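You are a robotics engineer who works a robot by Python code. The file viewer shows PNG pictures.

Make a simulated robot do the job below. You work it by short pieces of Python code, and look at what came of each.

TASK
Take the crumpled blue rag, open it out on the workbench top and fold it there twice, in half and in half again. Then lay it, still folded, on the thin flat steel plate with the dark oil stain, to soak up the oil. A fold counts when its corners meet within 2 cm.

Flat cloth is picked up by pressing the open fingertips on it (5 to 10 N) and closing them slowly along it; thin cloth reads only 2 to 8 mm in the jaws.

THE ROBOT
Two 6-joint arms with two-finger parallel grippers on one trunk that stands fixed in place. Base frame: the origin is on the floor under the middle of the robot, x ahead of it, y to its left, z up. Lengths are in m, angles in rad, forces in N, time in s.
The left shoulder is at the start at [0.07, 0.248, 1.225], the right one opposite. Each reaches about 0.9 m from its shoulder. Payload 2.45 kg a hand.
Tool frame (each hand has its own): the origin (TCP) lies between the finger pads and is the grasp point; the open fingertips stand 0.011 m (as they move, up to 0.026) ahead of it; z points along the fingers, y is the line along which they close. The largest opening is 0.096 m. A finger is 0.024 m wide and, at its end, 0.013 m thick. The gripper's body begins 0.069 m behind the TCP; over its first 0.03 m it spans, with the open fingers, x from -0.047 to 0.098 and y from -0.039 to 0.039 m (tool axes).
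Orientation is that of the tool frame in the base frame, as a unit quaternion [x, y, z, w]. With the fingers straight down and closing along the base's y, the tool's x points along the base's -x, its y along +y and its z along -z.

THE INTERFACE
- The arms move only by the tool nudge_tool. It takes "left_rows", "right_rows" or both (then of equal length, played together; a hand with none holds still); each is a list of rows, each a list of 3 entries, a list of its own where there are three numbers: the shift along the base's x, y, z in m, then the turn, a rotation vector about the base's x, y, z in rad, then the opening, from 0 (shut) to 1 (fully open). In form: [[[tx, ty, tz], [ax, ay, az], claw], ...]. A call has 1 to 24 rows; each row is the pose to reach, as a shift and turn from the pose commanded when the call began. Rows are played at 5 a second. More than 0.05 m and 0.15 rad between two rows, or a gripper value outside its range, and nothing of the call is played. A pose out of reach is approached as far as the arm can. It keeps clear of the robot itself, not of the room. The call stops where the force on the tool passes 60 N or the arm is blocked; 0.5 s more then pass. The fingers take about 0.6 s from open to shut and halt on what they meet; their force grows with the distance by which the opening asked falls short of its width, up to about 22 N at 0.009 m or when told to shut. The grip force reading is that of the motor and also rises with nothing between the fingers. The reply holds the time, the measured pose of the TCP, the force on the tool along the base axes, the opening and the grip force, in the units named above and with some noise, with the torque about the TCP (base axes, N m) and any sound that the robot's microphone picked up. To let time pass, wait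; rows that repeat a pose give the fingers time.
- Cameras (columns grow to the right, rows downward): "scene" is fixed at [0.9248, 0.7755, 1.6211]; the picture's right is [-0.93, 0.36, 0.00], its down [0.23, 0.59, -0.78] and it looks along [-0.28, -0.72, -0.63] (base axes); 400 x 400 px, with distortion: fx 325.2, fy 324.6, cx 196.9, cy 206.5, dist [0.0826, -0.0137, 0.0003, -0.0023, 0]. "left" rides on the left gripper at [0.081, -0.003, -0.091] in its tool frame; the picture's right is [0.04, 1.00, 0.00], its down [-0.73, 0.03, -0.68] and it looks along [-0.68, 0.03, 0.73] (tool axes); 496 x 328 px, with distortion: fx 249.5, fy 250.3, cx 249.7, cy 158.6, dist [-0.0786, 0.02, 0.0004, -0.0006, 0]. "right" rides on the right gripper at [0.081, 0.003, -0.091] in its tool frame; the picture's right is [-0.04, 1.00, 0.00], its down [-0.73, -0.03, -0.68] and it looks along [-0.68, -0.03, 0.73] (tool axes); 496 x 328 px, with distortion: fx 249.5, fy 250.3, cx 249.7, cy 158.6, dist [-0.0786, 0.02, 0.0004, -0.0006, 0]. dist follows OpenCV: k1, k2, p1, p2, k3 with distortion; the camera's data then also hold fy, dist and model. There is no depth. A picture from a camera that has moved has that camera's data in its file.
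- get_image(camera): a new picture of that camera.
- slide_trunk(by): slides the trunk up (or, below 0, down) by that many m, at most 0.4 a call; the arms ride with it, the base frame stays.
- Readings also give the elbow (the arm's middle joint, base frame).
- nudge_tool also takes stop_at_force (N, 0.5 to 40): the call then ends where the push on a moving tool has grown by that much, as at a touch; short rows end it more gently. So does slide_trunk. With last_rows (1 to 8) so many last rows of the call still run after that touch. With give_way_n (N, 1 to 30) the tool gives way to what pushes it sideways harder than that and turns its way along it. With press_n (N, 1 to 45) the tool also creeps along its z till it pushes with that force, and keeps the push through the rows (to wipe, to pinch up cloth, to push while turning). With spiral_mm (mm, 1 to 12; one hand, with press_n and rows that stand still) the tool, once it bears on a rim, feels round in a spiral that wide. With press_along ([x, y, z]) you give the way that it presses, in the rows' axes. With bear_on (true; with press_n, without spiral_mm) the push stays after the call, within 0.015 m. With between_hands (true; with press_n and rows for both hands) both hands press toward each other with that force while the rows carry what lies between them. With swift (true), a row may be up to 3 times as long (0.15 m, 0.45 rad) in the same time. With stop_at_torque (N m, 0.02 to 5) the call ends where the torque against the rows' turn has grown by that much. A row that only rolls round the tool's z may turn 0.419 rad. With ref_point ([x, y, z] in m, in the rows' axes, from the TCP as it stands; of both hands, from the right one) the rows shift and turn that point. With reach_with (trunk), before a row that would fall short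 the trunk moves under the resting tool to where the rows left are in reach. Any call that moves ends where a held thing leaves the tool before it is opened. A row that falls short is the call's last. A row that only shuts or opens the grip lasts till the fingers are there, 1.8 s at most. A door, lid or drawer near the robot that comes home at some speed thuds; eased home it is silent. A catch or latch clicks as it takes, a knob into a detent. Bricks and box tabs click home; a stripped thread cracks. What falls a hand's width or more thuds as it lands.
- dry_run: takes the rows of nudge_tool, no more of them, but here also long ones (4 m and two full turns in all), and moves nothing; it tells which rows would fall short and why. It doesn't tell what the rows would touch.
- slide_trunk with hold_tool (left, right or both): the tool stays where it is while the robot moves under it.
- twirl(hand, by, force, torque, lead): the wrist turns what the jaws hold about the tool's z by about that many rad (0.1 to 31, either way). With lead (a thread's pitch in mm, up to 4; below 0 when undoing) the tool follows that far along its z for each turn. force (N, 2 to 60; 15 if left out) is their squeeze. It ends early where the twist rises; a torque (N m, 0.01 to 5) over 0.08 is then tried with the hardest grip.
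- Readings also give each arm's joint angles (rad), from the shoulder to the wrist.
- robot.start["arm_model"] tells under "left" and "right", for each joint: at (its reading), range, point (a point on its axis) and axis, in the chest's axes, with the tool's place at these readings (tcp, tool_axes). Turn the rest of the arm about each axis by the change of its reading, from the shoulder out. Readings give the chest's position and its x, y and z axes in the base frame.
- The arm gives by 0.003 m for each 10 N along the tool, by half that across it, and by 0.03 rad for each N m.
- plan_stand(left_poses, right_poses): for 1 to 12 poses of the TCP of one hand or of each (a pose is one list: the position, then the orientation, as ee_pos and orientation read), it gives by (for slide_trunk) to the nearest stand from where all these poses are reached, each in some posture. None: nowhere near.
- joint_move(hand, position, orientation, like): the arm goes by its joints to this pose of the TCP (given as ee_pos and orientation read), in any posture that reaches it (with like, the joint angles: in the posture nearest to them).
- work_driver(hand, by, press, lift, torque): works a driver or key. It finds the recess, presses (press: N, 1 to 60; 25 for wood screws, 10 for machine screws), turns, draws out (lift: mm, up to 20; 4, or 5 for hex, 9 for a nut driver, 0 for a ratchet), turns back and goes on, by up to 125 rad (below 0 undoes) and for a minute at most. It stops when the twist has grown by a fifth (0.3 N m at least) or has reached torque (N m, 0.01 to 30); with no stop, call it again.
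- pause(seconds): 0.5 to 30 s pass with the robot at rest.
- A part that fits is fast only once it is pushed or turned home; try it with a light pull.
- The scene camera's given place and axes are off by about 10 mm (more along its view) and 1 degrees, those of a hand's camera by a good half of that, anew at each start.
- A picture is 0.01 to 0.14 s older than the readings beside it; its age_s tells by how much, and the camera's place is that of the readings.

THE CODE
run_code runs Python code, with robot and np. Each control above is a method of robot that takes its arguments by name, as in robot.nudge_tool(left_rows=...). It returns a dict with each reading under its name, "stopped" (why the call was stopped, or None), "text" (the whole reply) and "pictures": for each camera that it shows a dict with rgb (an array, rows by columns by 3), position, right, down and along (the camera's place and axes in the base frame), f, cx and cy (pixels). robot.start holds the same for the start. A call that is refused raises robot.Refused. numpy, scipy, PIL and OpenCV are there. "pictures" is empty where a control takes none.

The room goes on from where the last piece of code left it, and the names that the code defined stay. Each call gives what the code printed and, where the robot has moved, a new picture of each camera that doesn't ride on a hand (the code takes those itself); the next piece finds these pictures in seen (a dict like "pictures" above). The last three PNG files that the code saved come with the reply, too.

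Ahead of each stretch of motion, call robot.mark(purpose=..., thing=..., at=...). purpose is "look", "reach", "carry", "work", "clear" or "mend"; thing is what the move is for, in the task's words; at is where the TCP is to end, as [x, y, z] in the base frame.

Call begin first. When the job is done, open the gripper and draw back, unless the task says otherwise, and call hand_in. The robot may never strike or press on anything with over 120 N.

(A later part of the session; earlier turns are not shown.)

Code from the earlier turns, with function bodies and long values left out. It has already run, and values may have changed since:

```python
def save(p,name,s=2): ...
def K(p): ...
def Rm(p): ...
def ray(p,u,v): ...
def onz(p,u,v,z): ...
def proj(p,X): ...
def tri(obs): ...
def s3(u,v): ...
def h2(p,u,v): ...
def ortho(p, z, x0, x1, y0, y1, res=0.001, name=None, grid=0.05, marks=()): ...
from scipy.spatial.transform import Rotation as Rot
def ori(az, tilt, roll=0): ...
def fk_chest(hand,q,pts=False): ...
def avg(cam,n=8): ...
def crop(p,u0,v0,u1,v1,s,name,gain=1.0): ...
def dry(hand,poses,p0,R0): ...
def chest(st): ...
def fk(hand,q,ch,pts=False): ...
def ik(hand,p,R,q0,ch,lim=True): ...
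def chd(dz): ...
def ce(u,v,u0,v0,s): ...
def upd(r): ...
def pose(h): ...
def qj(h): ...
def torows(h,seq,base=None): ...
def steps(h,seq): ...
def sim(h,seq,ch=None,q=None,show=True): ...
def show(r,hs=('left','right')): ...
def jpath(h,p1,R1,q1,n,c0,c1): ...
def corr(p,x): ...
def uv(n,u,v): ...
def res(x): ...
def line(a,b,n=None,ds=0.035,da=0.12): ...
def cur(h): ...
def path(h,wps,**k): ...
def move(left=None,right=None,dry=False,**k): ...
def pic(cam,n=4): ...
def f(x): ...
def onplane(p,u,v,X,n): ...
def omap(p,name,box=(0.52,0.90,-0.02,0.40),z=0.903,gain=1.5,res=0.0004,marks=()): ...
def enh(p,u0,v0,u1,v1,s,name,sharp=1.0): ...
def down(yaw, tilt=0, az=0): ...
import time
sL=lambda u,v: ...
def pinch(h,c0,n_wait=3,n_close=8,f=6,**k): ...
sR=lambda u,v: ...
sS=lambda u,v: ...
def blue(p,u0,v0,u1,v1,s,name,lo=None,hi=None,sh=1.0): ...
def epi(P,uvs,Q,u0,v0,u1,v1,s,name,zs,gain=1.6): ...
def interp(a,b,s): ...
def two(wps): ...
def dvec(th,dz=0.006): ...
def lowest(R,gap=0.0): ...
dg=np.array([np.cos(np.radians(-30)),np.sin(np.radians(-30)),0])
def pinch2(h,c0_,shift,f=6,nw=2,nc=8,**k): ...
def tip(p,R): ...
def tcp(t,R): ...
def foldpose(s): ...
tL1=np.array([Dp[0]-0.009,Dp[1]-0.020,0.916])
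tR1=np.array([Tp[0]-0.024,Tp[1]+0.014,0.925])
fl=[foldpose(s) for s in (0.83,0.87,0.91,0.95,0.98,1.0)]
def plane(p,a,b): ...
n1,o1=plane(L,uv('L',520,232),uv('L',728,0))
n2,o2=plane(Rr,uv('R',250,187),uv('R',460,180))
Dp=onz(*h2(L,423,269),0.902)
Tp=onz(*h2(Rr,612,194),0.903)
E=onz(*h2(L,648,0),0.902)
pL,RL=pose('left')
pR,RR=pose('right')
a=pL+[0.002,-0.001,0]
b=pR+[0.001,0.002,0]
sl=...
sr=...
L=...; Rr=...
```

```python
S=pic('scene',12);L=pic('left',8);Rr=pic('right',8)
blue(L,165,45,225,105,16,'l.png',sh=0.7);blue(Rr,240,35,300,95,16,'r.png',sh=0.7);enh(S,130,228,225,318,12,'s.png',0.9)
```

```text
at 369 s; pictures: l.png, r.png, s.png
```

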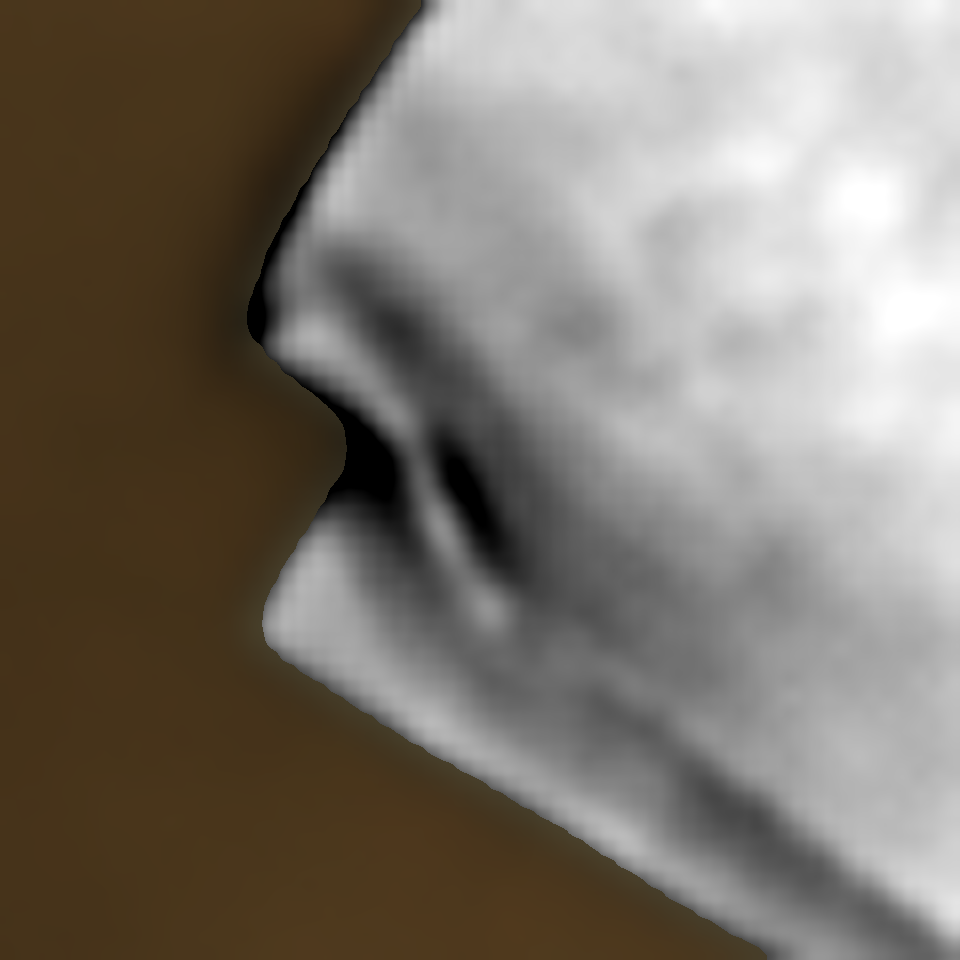

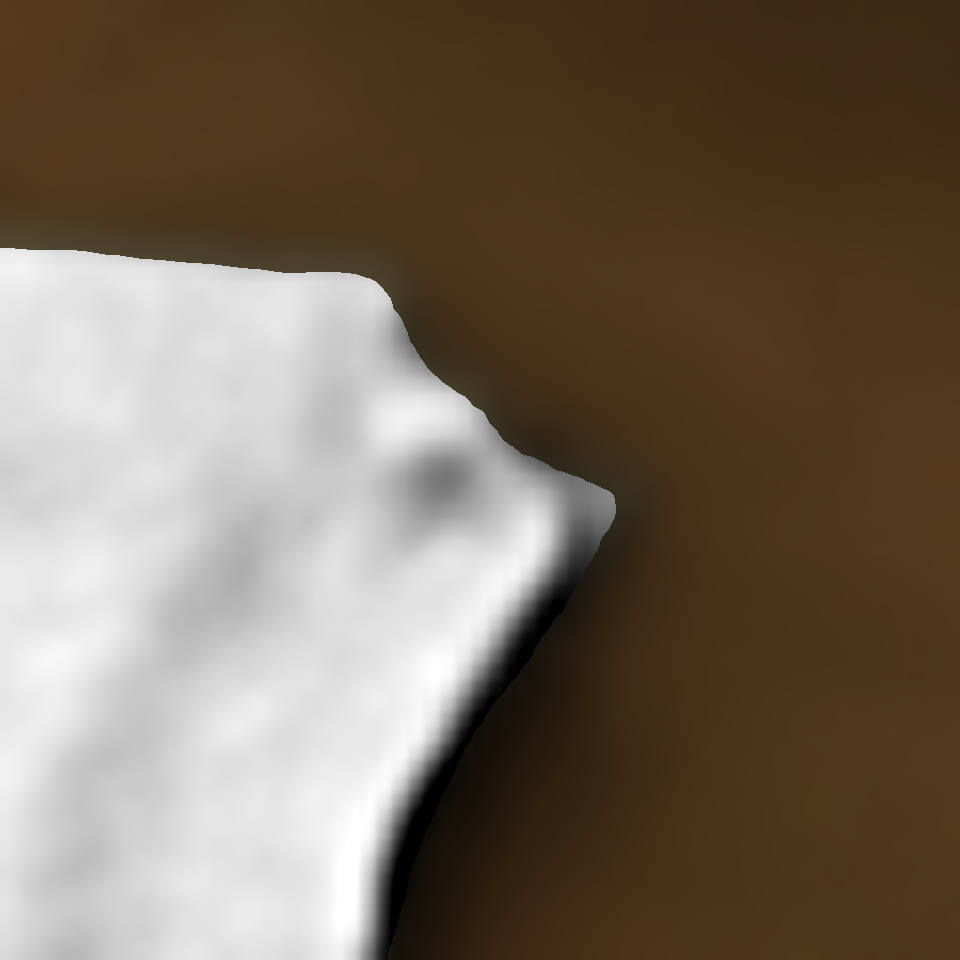

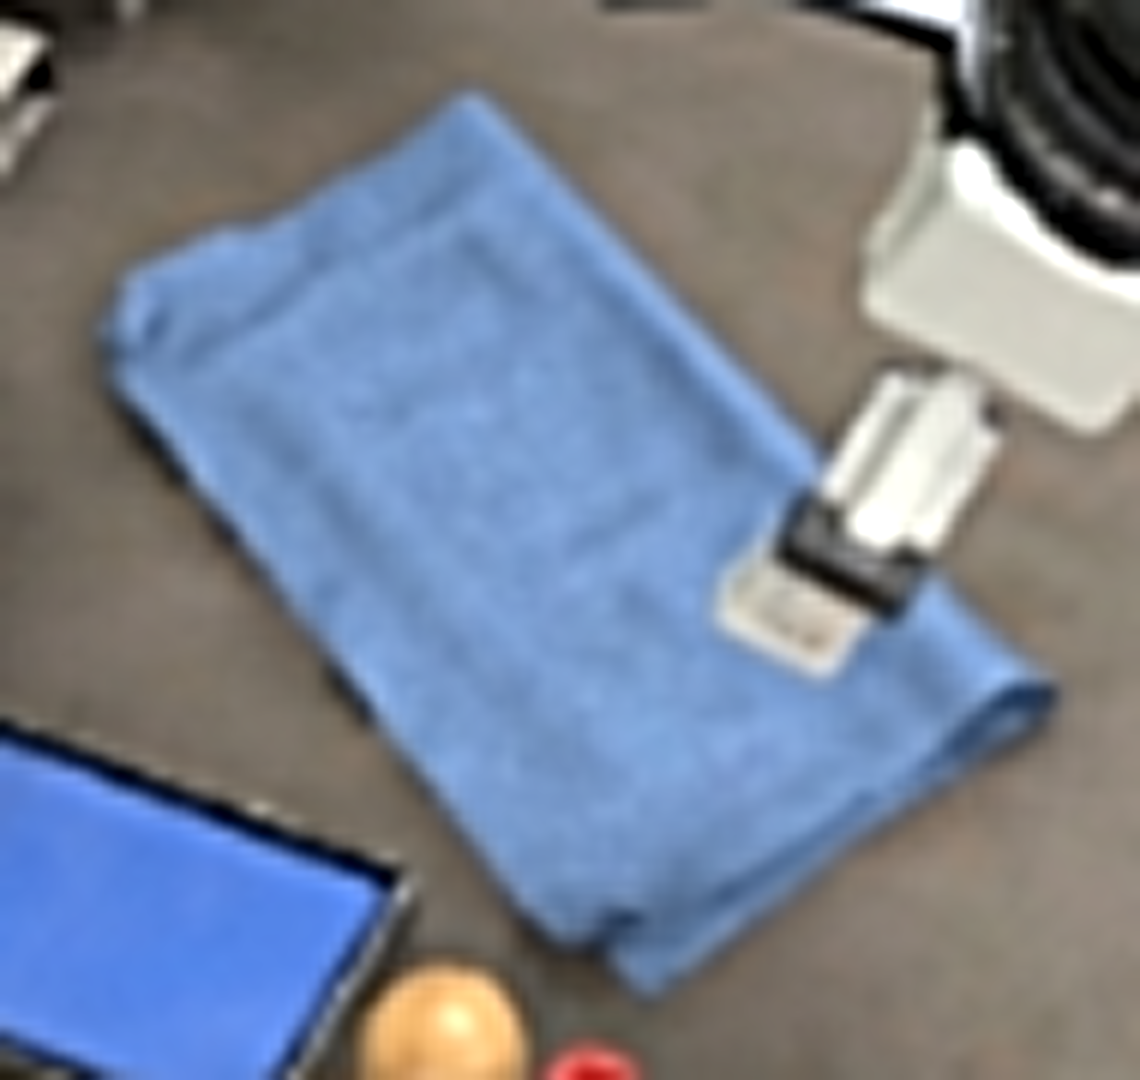

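```python
for n,(u,v) in dict(D=(265,635),e1=(255,330),e2=(495,620),mid=(410,440)).items(): print(n,onz(L,*ce(u,v,165,45,16),0.902 if n=='D' else 0.912))
for n,(u,v) in dict(T=(615,500),k=(380,280),b=(540,500),dent=(440,480)).items(): print(n,onz(Rr,*ce(u,v,240,35,16),0.903 if n=='T' else 0.912))
La,Ra=L,Rr
Ri=down(150,11,-15);u62=np.array([np.cos(np.radians(60)),np.sin(np.radians(60)),0])
ti=np.array([0.760,0.279,0.925])
sl=path('left',[(tcp(ti,Ri),Ri,0.06,7)])
Rq=ori(52,58,180);sr=path('right',[(tcp([0.80,0.075,0.96],Rq),Rq,0.4,7)])
sim('left',sl[-1:]);sim('right',sr[-1:])
if move(left=sl,right=sr,dry=True):
    robot.mark(purpose='reach',thing='curled corners of the folded blue rag',at=[float(x) for x in tcp(ti,Ri)])
    move(left=sl,right=sr)
    L=pic('left',6);Rr=pic('right',6);enh(L,170,50,330,190,7,'l.png',0.7);enh(Rr,200,30,360,170,7,'r.png',0.7)
```

```text
D [0.7753 0.3203 0.902 ]
e1 [0.7871 0.308  0.912 ]
e2 [0.7671 0.3084 0.912 ]
mid [0.7773 0.3054 0.912 ]
T [0.8342 0.0927 0.903 ]
k [0.8353 0.1136 0.912 ]
b [0.8277 0.0908 0.912 ]
dent [0.8253 0.0981 0.912 ]
[0.755 0.28  0.951] [ 1.97  0.07  0.88  0.04 -0.9   2.52] 
[0.786 0.058 0.974] [ 1.91 -0.3   0.99  1.65 -0.58  1.21] 
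7 [(np.float64(0.014), 0.0468), (np.float64(0.0135), 0.047)] every row is in reach
stopped None t 371.4
left [0.7544, 0.2784, 0.9502] F [-0.6, -0.7, 0.0] gap 0.0064 0.1 q [1.997, 0.068, 0.0, 0.934, 0.044, -0.876, 2.522]
right [0.7878, 0.0591, 0.9747] F [-0.5, 0.0, 0.2] gap 0.0386 0.1 q [1.941, -0.302, 0.0, 1.025, 1.682, -0.585, 1.175]
chest [0.0056, 0.0016, 1.1555] []
at 371 s; pictures: scene, l.png, r.png
```

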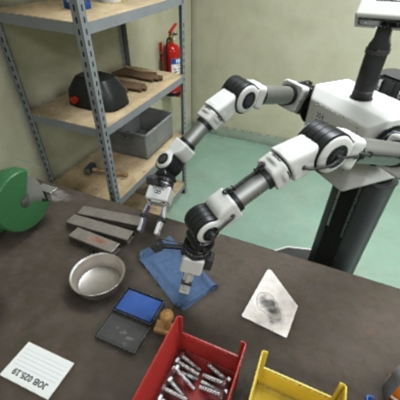

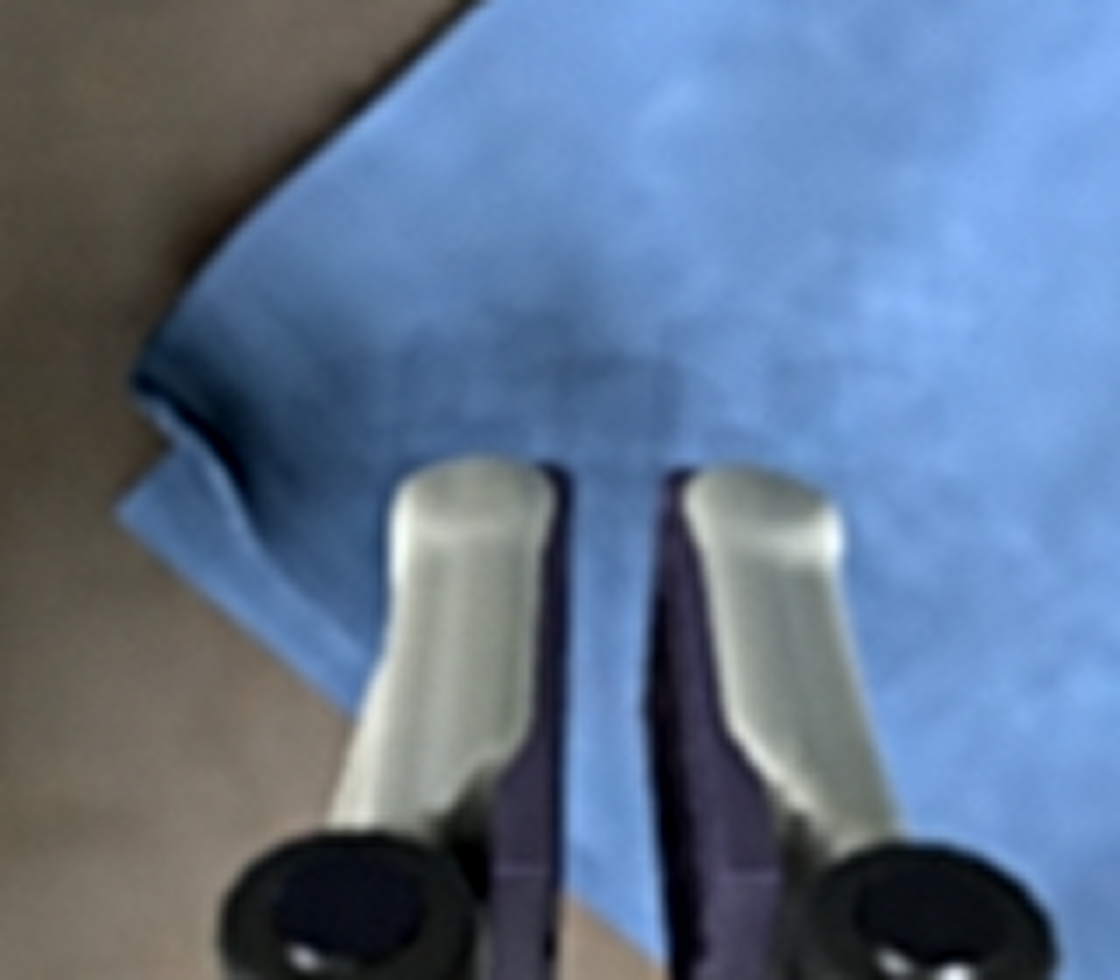

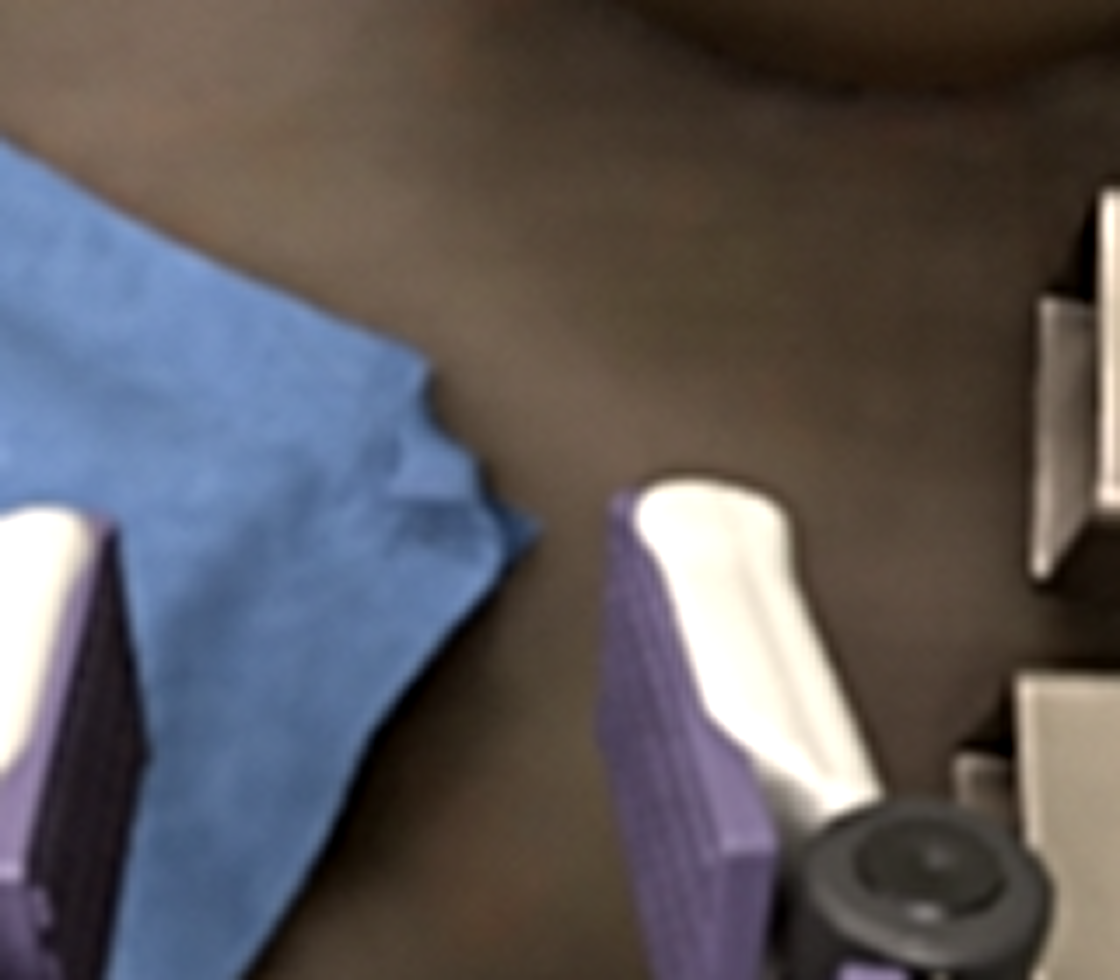

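```python
robot.mark(purpose='work',thing='smooth the corner of the folded blue rag',at=[0.768,0.287,0.928])
ti=np.array([0.760,0.279,0.909])+0.008*dg
move(left=path('left',[(tcp(ti,Ri),Ri,0.06,2)]))
p,R=pose('left')
Rt=Rot.from_rotvec(np.radians(-5)*dg*(1 if (Rot.from_rotvec(-0.1*dg).apply(u62))[2]<0 else -1))*Ri
print((Rt*Ri.inv()).apply(u62))
sl=[(p,R,0.06)]*3+[(p+u62*0.0155*i/6,R,0.06+0.32*i/6) for i in range(1,7)]+[(p+u62*0.0155+0.002*u62,Rt,0.38)]*3
r=move(left=sl,press_n=4)
L=pic('left',2);enh(L,170,50,330,190,7,'l.png',0.7)
```

```text
stopped None t 372.3
left [0.762, 0.2763, 0.9355] F [-0.4, -0.5, 0.1] gap 0.0064 0.0 q [1.948, 0.063, 0.0, 0.876, 0.049, -0.883, 2.532]
chest [0.006, 0.0016, 1.1555] []
[ 0.4981  0.8627 -0.0872]
stopped None t 375.0
left [0.7735, 0.29, 0.9292] F [0.4, -0.2, 3.8] gap 0.0365 0.6 q [1.836, 0.103, 0.0, 0.648, 0.117, -1.052, 2.473]
chest [0.0052, 0.0013, 1.1556] []
at 375 s; pictures: scene, l.png
```

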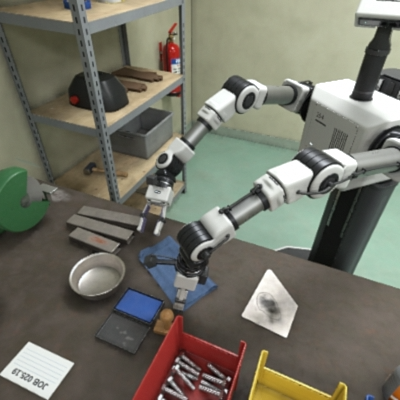

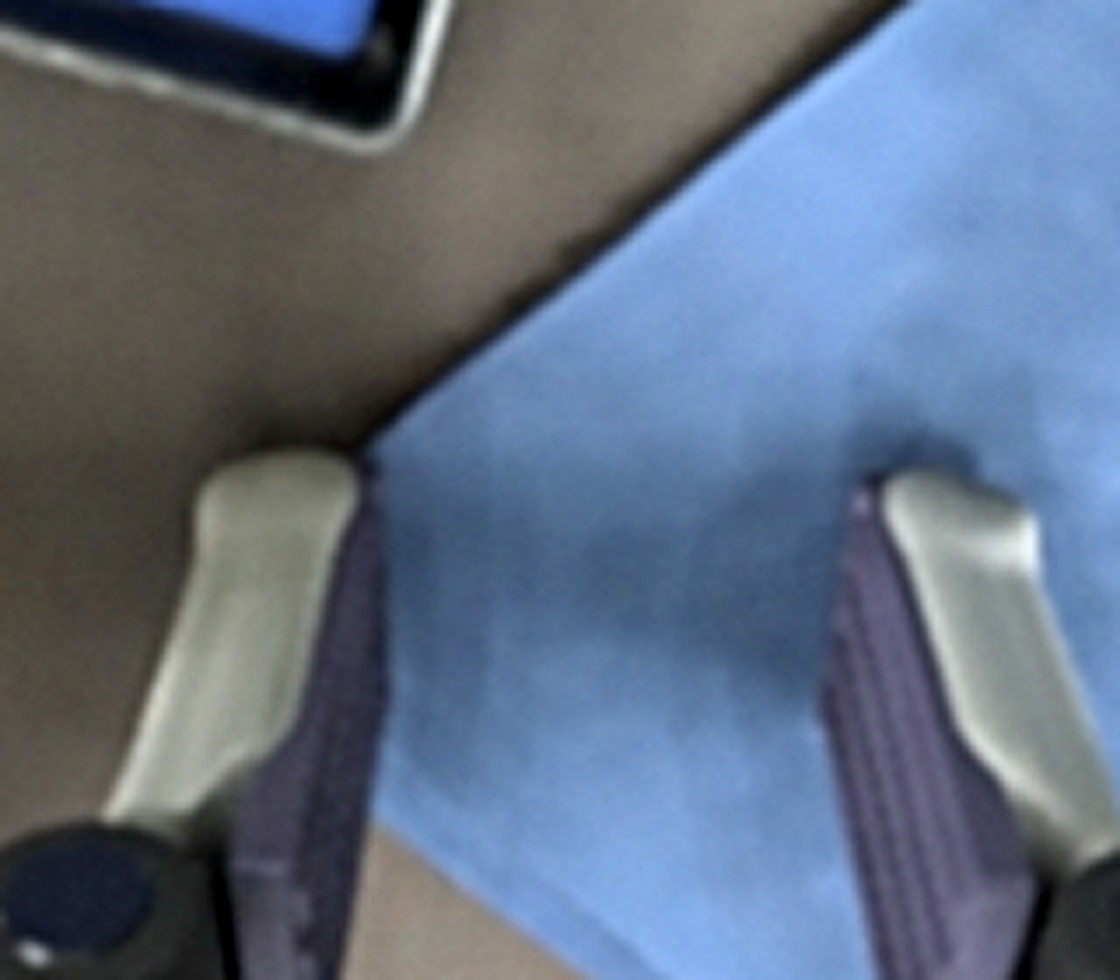

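```python
p,R=pose('left')
Rh=down(107+90,12,-30)
sl=path('left',[(p+[0,0,0.02],R,0.38,2),([0.745,0.30,0.985],down(165,10,-25),0.38,3)])
move(left=sl)
L=pic('left',4);enh(L,120,20,330,190,5,'l.png',0.7)
Rr=pic('right',12);blue(Rr,240,70,290,120,20,'r.png',sh=0.8);blue(Ra,255,45,290,80,28,'r0.png',sh=0.8)
```

```text
stopped None t 376.4
left [0.7454, 0.3028, 0.9823] F [-0.2, 0.3, 0.0] gap 0.036 0.1 q [2.051, 0.119, 0.0, 0.935, 0.049, -0.962, 2.751]
chest [0.0057, 0.0017, 1.1555] []
at 376 s; pictures: scene, l.png, r.png, r0.png
```

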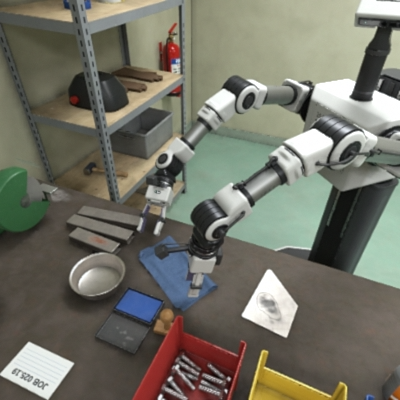

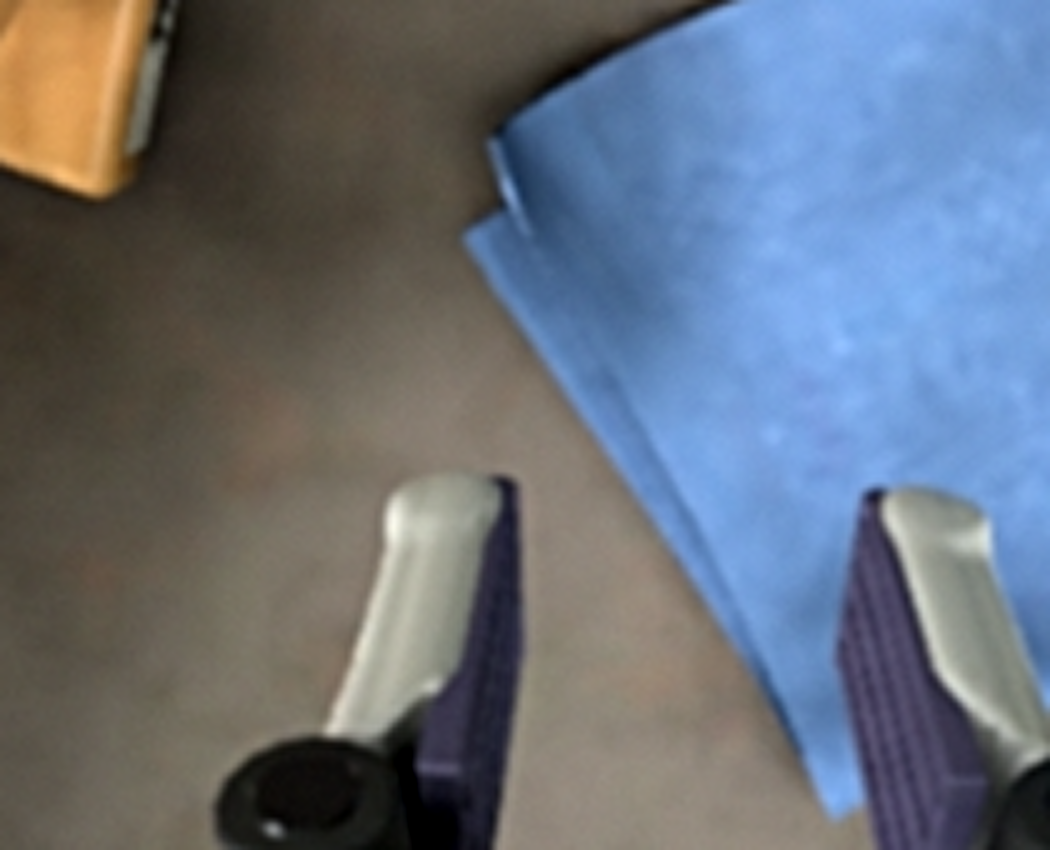

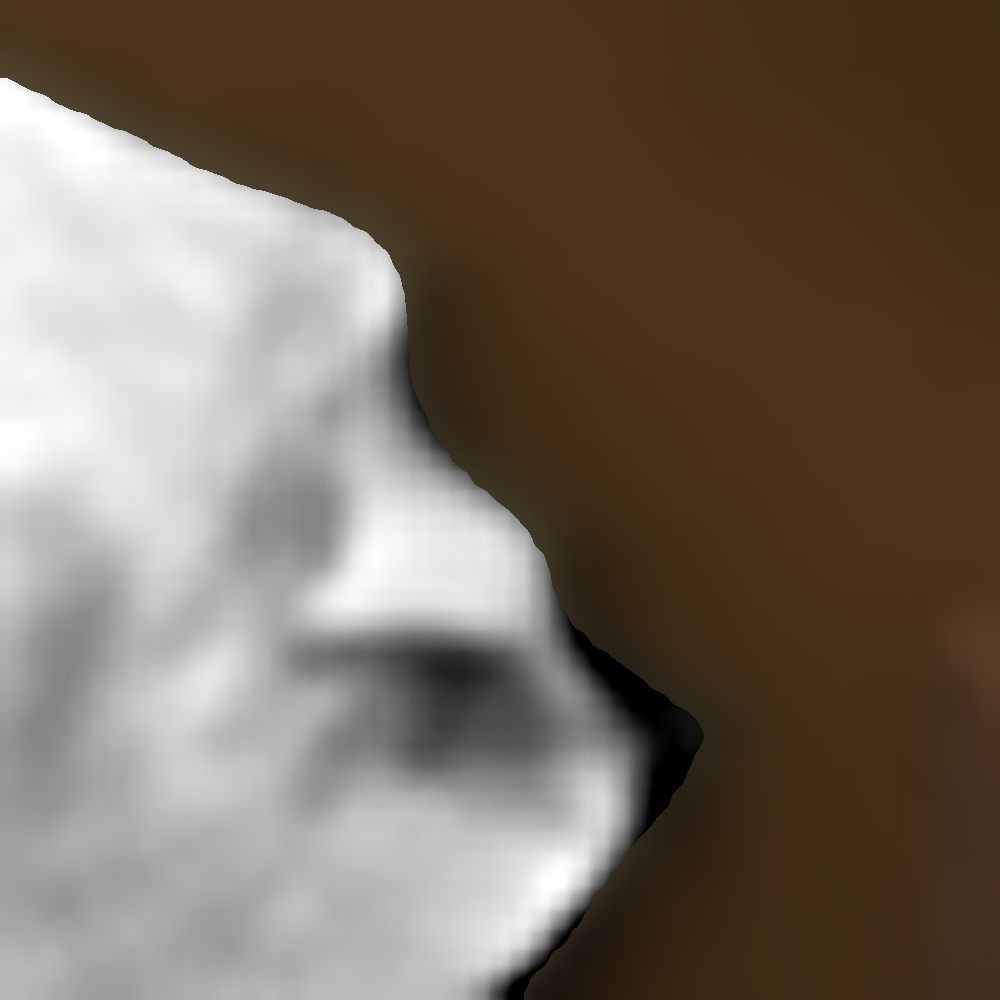

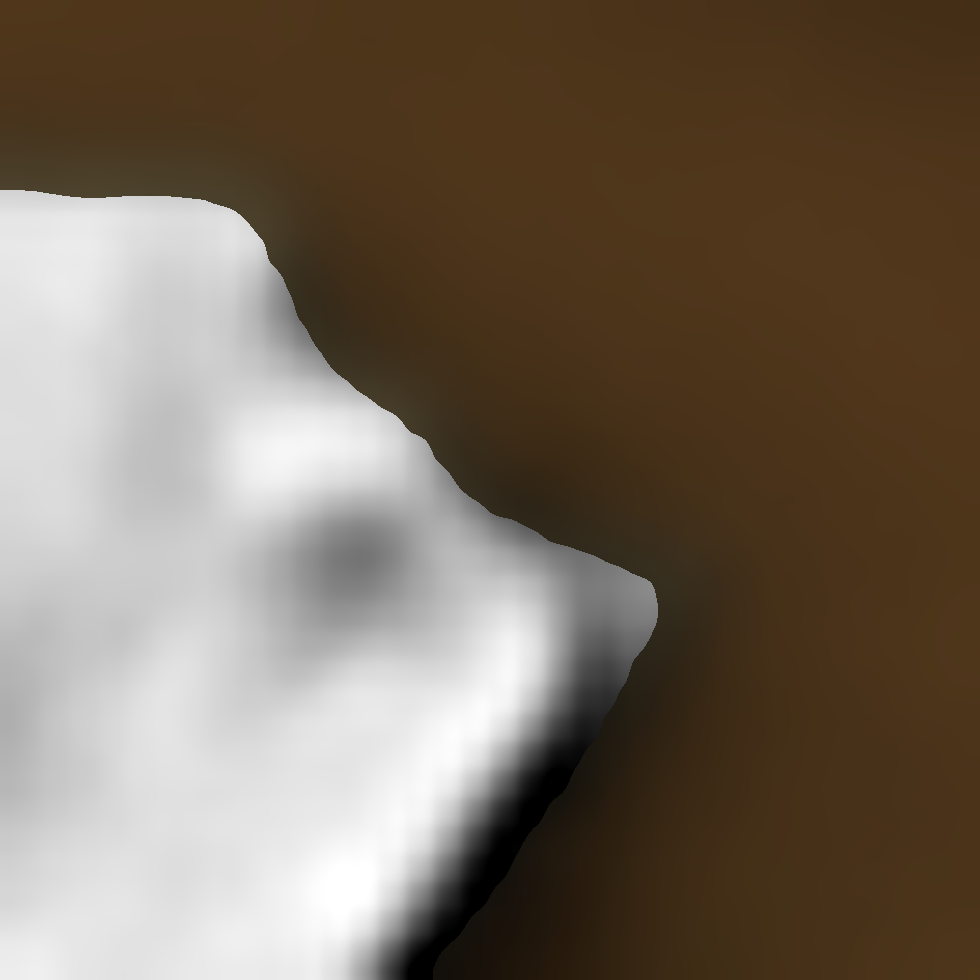

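```python
S=pic('scene',6); Lp=pic('left',4); Rp=pic('right',4)
save(Lp,'L.png'); save(Rp,'R.png')
crop(S,130,90,300,260,6,'S.png',1.0)
print(pose('left'),pose('right'))
```

```text
(array([0.7454, 0.3028, 0.9823]), Rotation.from_matrix(array([[ 0.9543, -0.2556,  0.155 ],
                            [-0.2464, -0.9662, -0.0762],
                            [ 0.1692,  0.0345, -0.985 ]]))) (array([0.7884, 0.0593, 0.9748]), Rotation.from_matrix(array([[ 0.3272,  0.7868,  0.5233],
                            [ 0.4175, -0.6172,  0.6669],
                            [ 0.8477,  0.0003, -0.5304]])))
at 376 s; pictures: L.png, R.png, S.png
```

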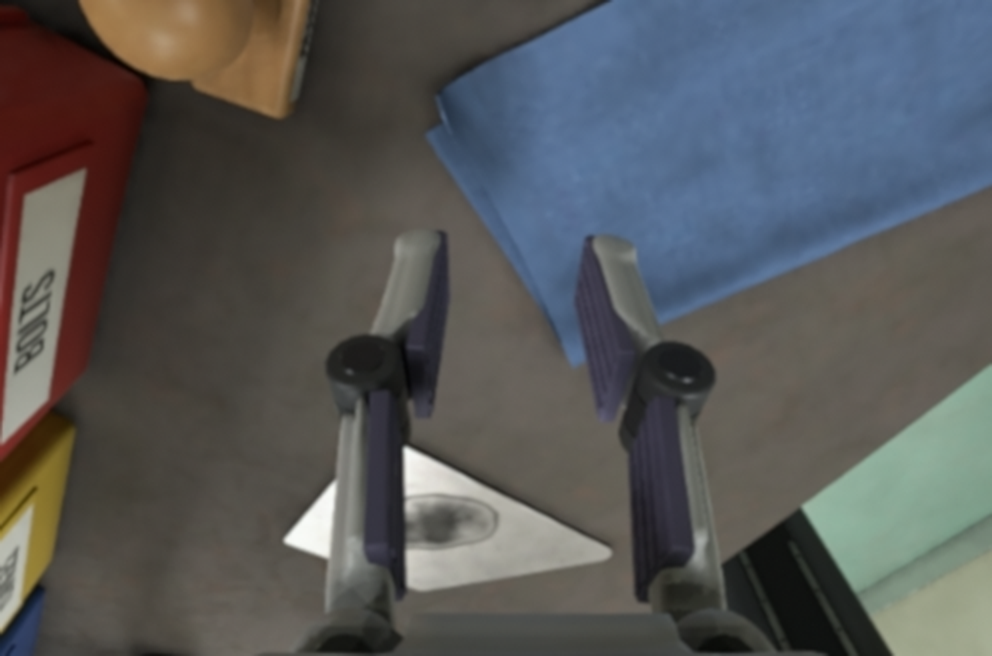

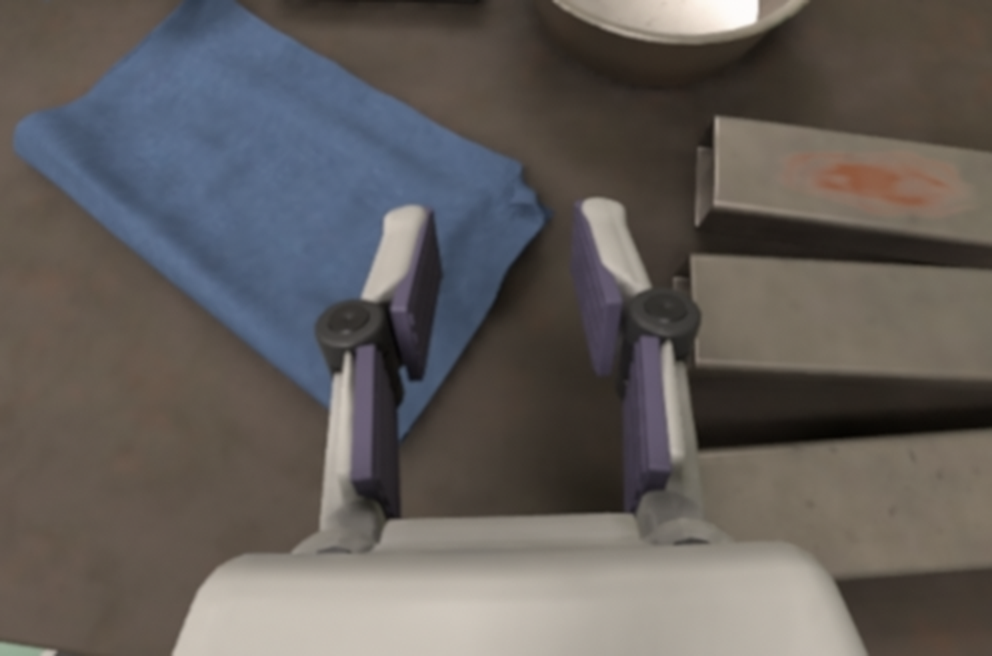

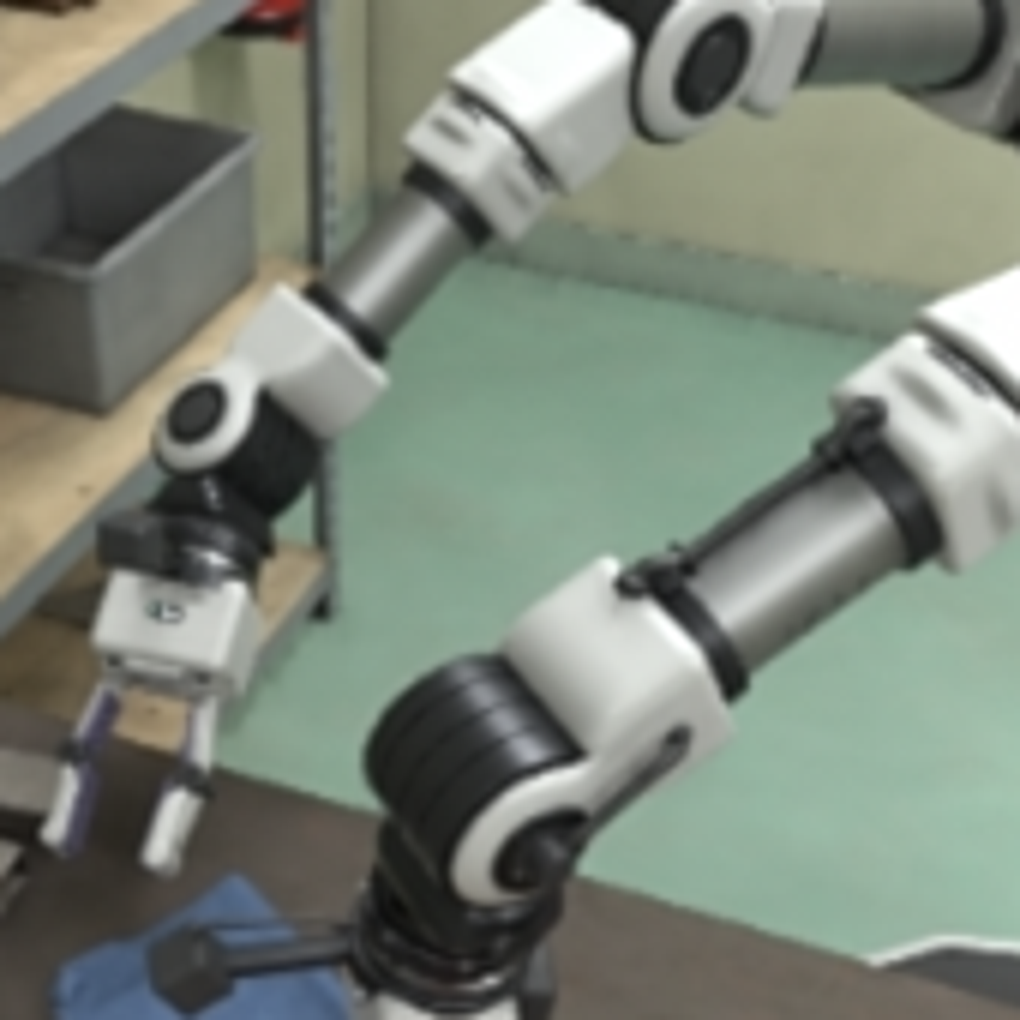

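```python
save(S,'S.png',2.5)
omap(Lp,'mL.png',box=(0.45,0.90,0.0,0.52),z=0.903,gain=1.3,res=0.0005)
crop(Rp,230,60,300,130,14,'Rc.png',1.6)
```

```text
at 376 s; pictures: S.png, mL.png, Rc.png
```

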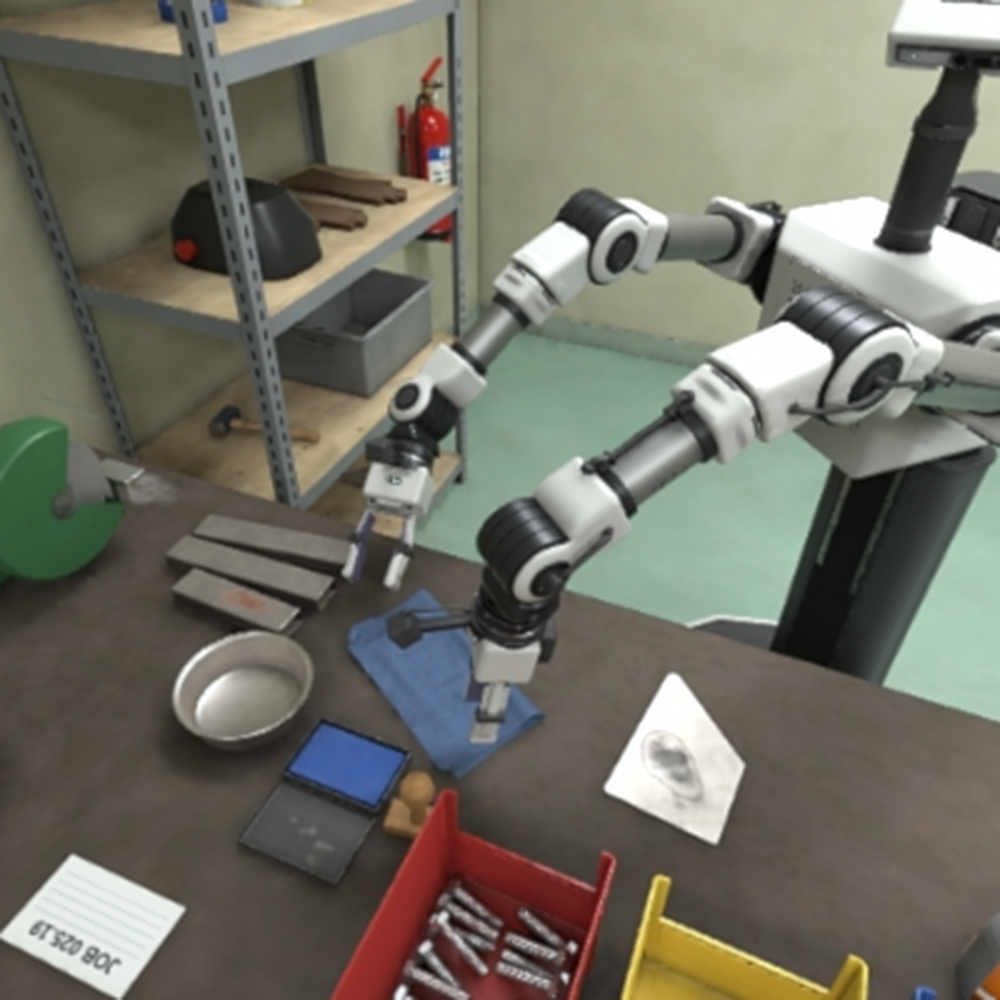

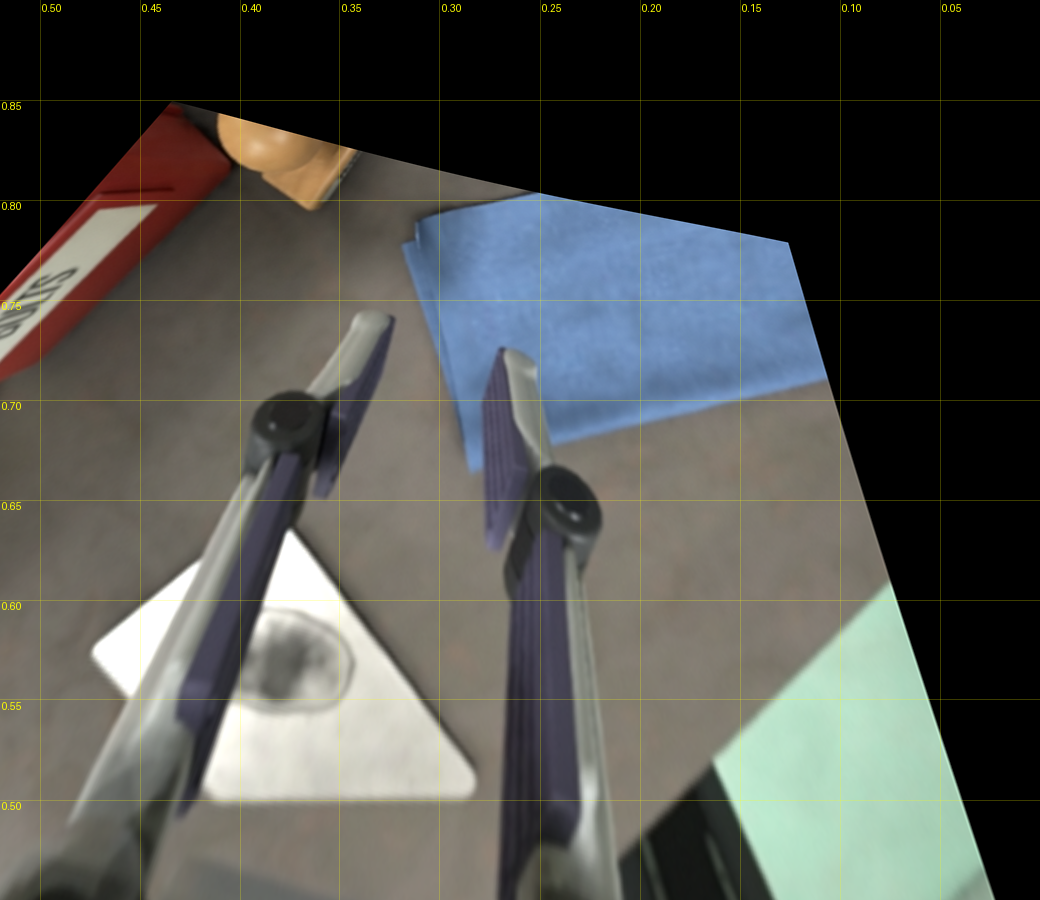

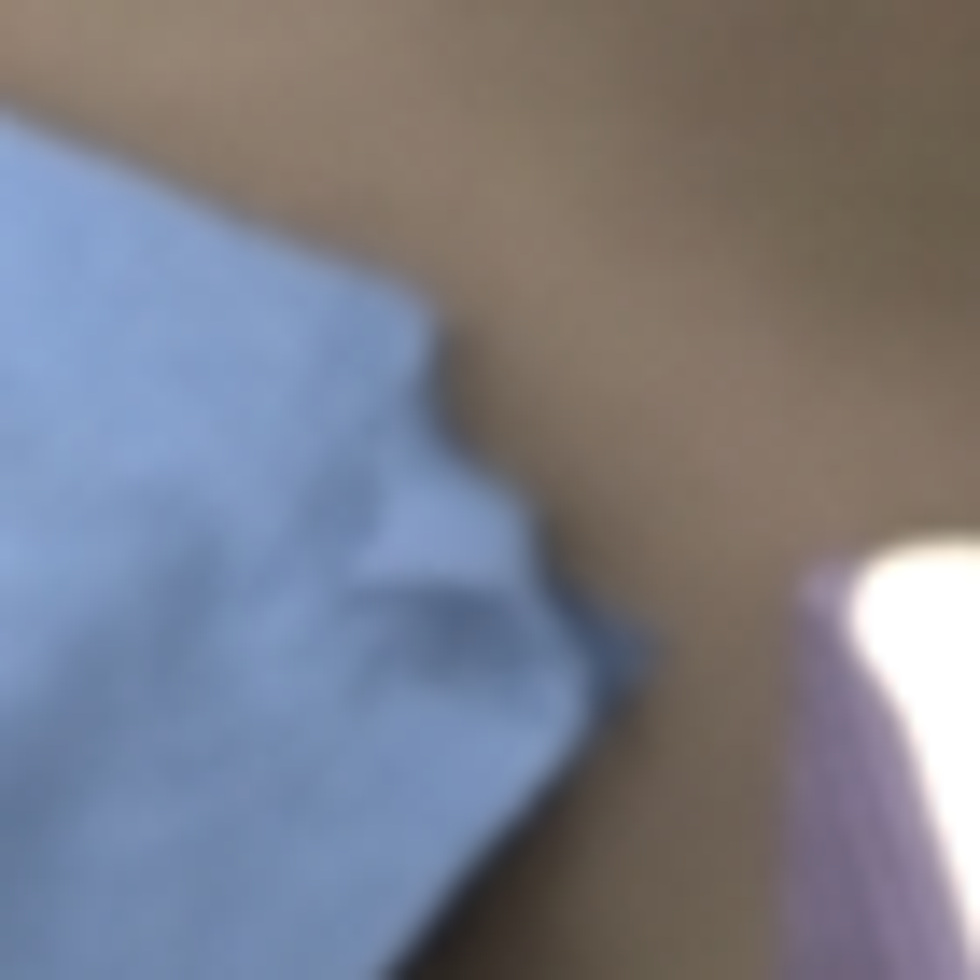

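```python
Lp=pic('left',10);Rp=pic('right',10);S=pic('scene',16)
enh(Lp,200,30,260,90,16,'a.png',0.7)
enh(S,160,285,205,320,22,'b.png',0.7)
enh(S,130,240,170,275,24,'c.png',0.7)
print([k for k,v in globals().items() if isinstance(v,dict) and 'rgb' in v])
```

```text
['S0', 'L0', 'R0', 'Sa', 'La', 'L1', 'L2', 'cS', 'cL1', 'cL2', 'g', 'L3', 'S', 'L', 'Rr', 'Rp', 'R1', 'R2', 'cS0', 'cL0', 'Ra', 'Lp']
at 376 s; pictures: a.png, b.png, c.png
```

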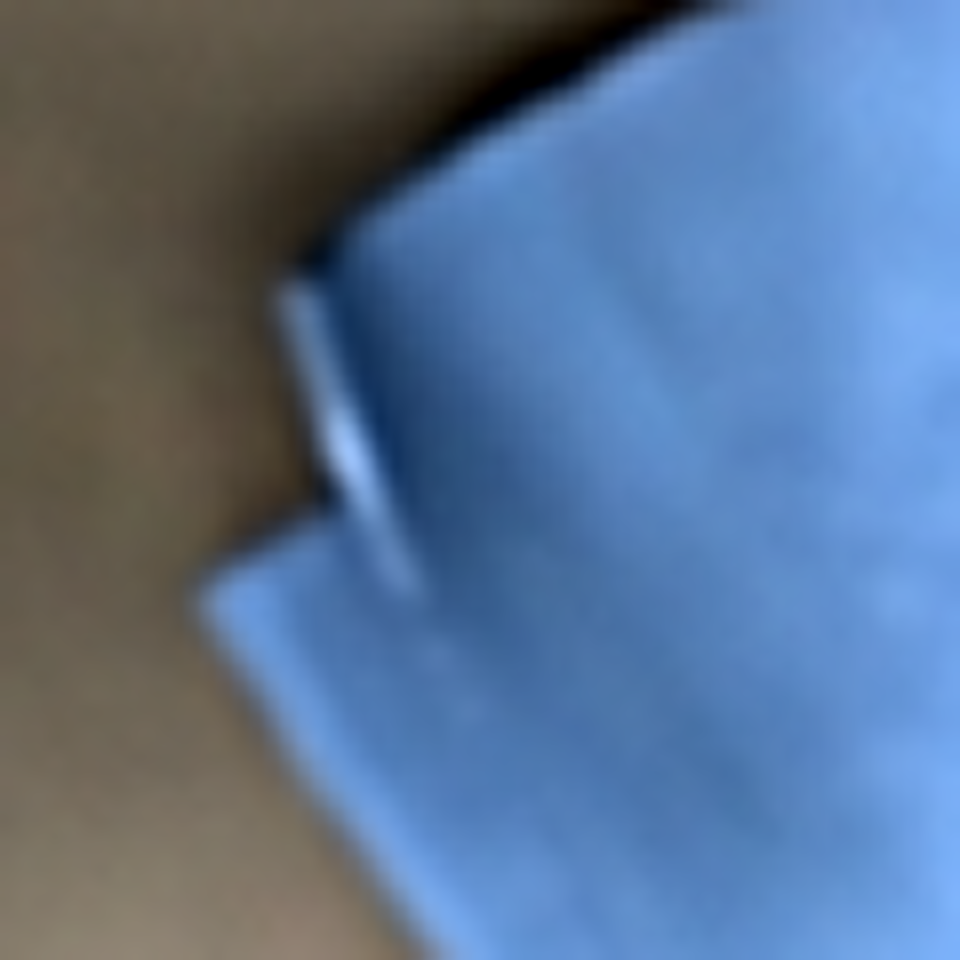

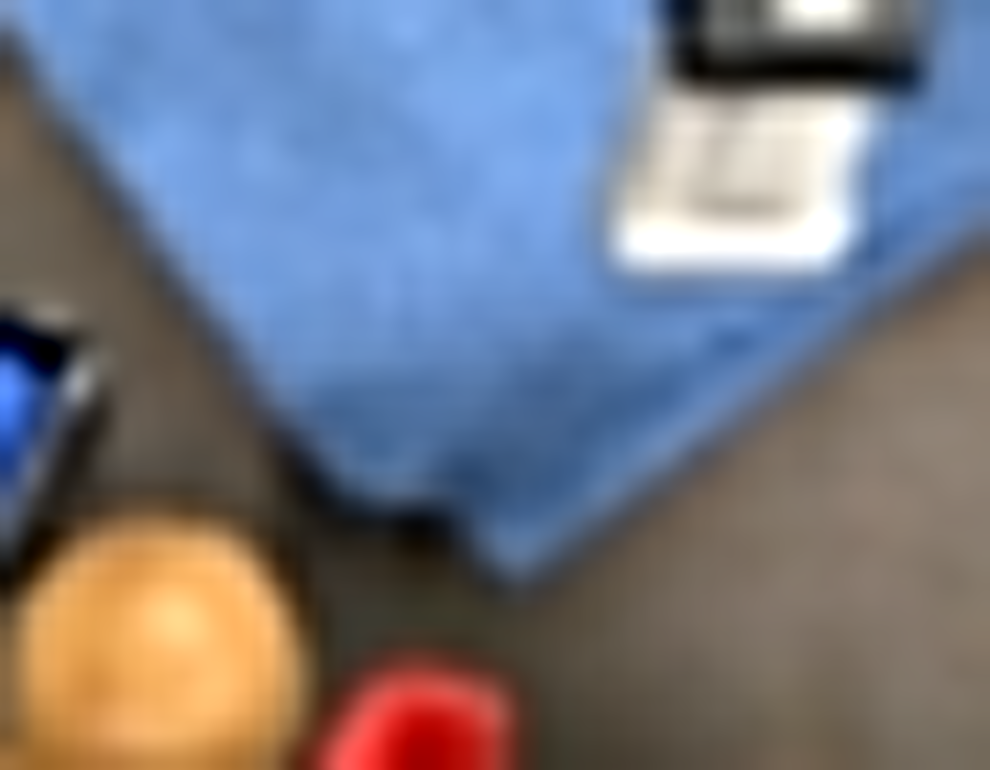

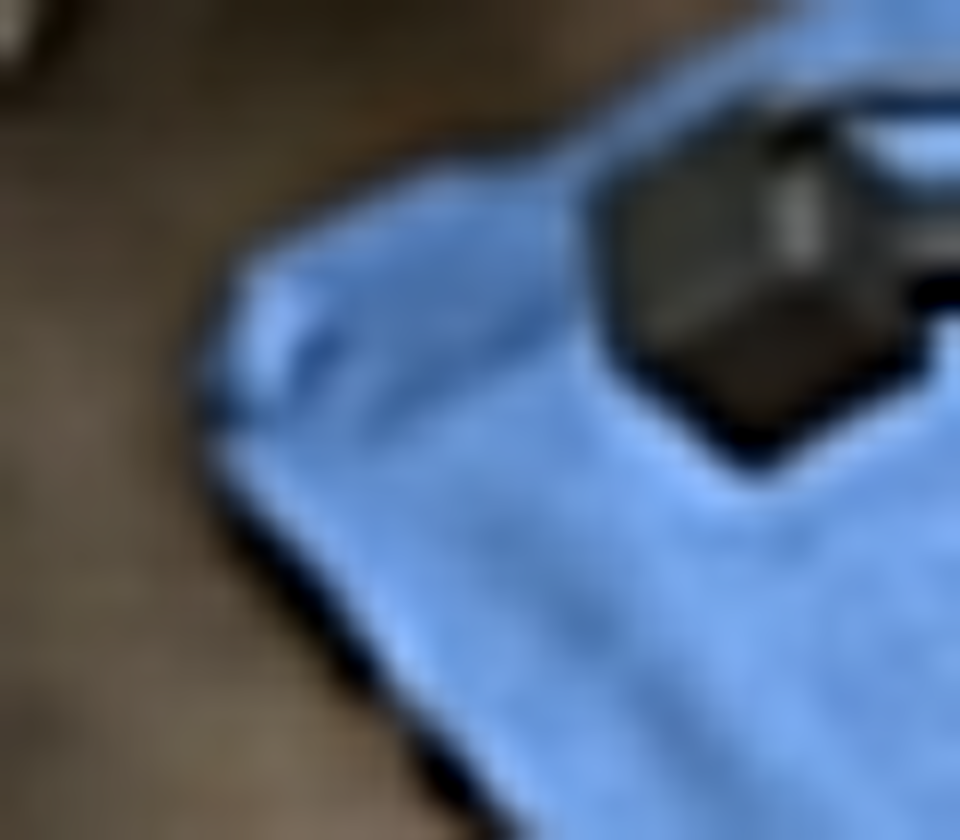

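```python
D_,e=tri([(Lp,*ce(195,600,200,30,16)),(S,*ce(520,590,160,285,22))]);print('D',D_,e, onz(Lp,*ce(195,600,200,30,16),0.902),onz(S,*ce(520,590,160,285,22),0.902))
for sp in [(345,505),(380,510),(420,505)]:
    c_,e=tri([(Lp,*ce(285,280,200,30,16)),(S,*ce(*sp,160,285,22))]);print('c',c_,e,np.linalg.norm(c_-D_))
for z in(0.905,0.91,0.915,0.92): print(z,onz(Lp,*ce(285,280,200,30,16),z),(proj(S,onz(Lp,*ce(285,280,200,30,16),z))[0]-[160,285]+.5)*22)
T_=onz(Rp,*ce(665,645,230,60,14),0.902);print('T',T_,(proj(S,T_)[0]-[130,240]+.5)*24)
B_,e=tri([(Rp,*ce(350,580,230,60,14)),(Ra,*ce(230,480,255,45,28))]);print('B',B_,e)
for z in(0.905,0.91,0.915,0.92): X=onz(Rp,*ce(350,580,230,60,14),z);print(z,X,(proj(S,X)[0]-[130,240]+.5)*24,np.linalg.norm(X-T_))
print(Ra['position'],Rp['position'])
enh(Ra,255,45,291,81,28,'a.png',0.7)
enh(Rp,240,75,290,125,20,'b.png',0.7)
```

```text
D [0.7774 0.3207 0.8962] [0.0009, 0.0009] [0.7776 0.3199 0.902 ] [0.7796 0.3244 0.902 ]
c [0.793  0.3112 0.9092] [0.0029, 0.0029] 0.022425710497518576
c [0.7909 0.3117 0.9067] [0.0011, 0.0011] 0.019285222125533883
c [0.7885 0.312  0.9056] [0.0012, 0.0012] 0.01688411567059163
0.905 [0.7896 0.312  0.905 ] [401.7526 514.2769]
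0.91 [0.7902 0.3114 0.91  ] [393.8978 486.2092]
0.915 [0.7908 0.3108 0.915 ] [385.9886 457.958 ]
0.92 [0.7914 0.3102 0.92  ] [378.0245 429.5213]
T [0.84   0.0929 0.902 ] [198.2597 349.2381]
B [0.8242 0.1028 0.9148] [0.0002, 0.0002]
0.905 [0.8273 0.107  0.905 ] [324.5214 383.7711] 0.019179813807803484
0.91 [0.8257 0.1049 0.91  ] [329.8537 340.1893] 0.020304767619773918
0.915 [0.824  0.1028 0.915 ] [335.1894 296.5252] 0.022835553864576336
0.92 [0.8223 0.1006 0.92  ] [340.5284 252.7781] 0.026370476945418712
[ 0.7388 -0.0691  1.1293] [0.7651 0.0278 1.0905]
at 376 s; pictures: a.png, b.png
```

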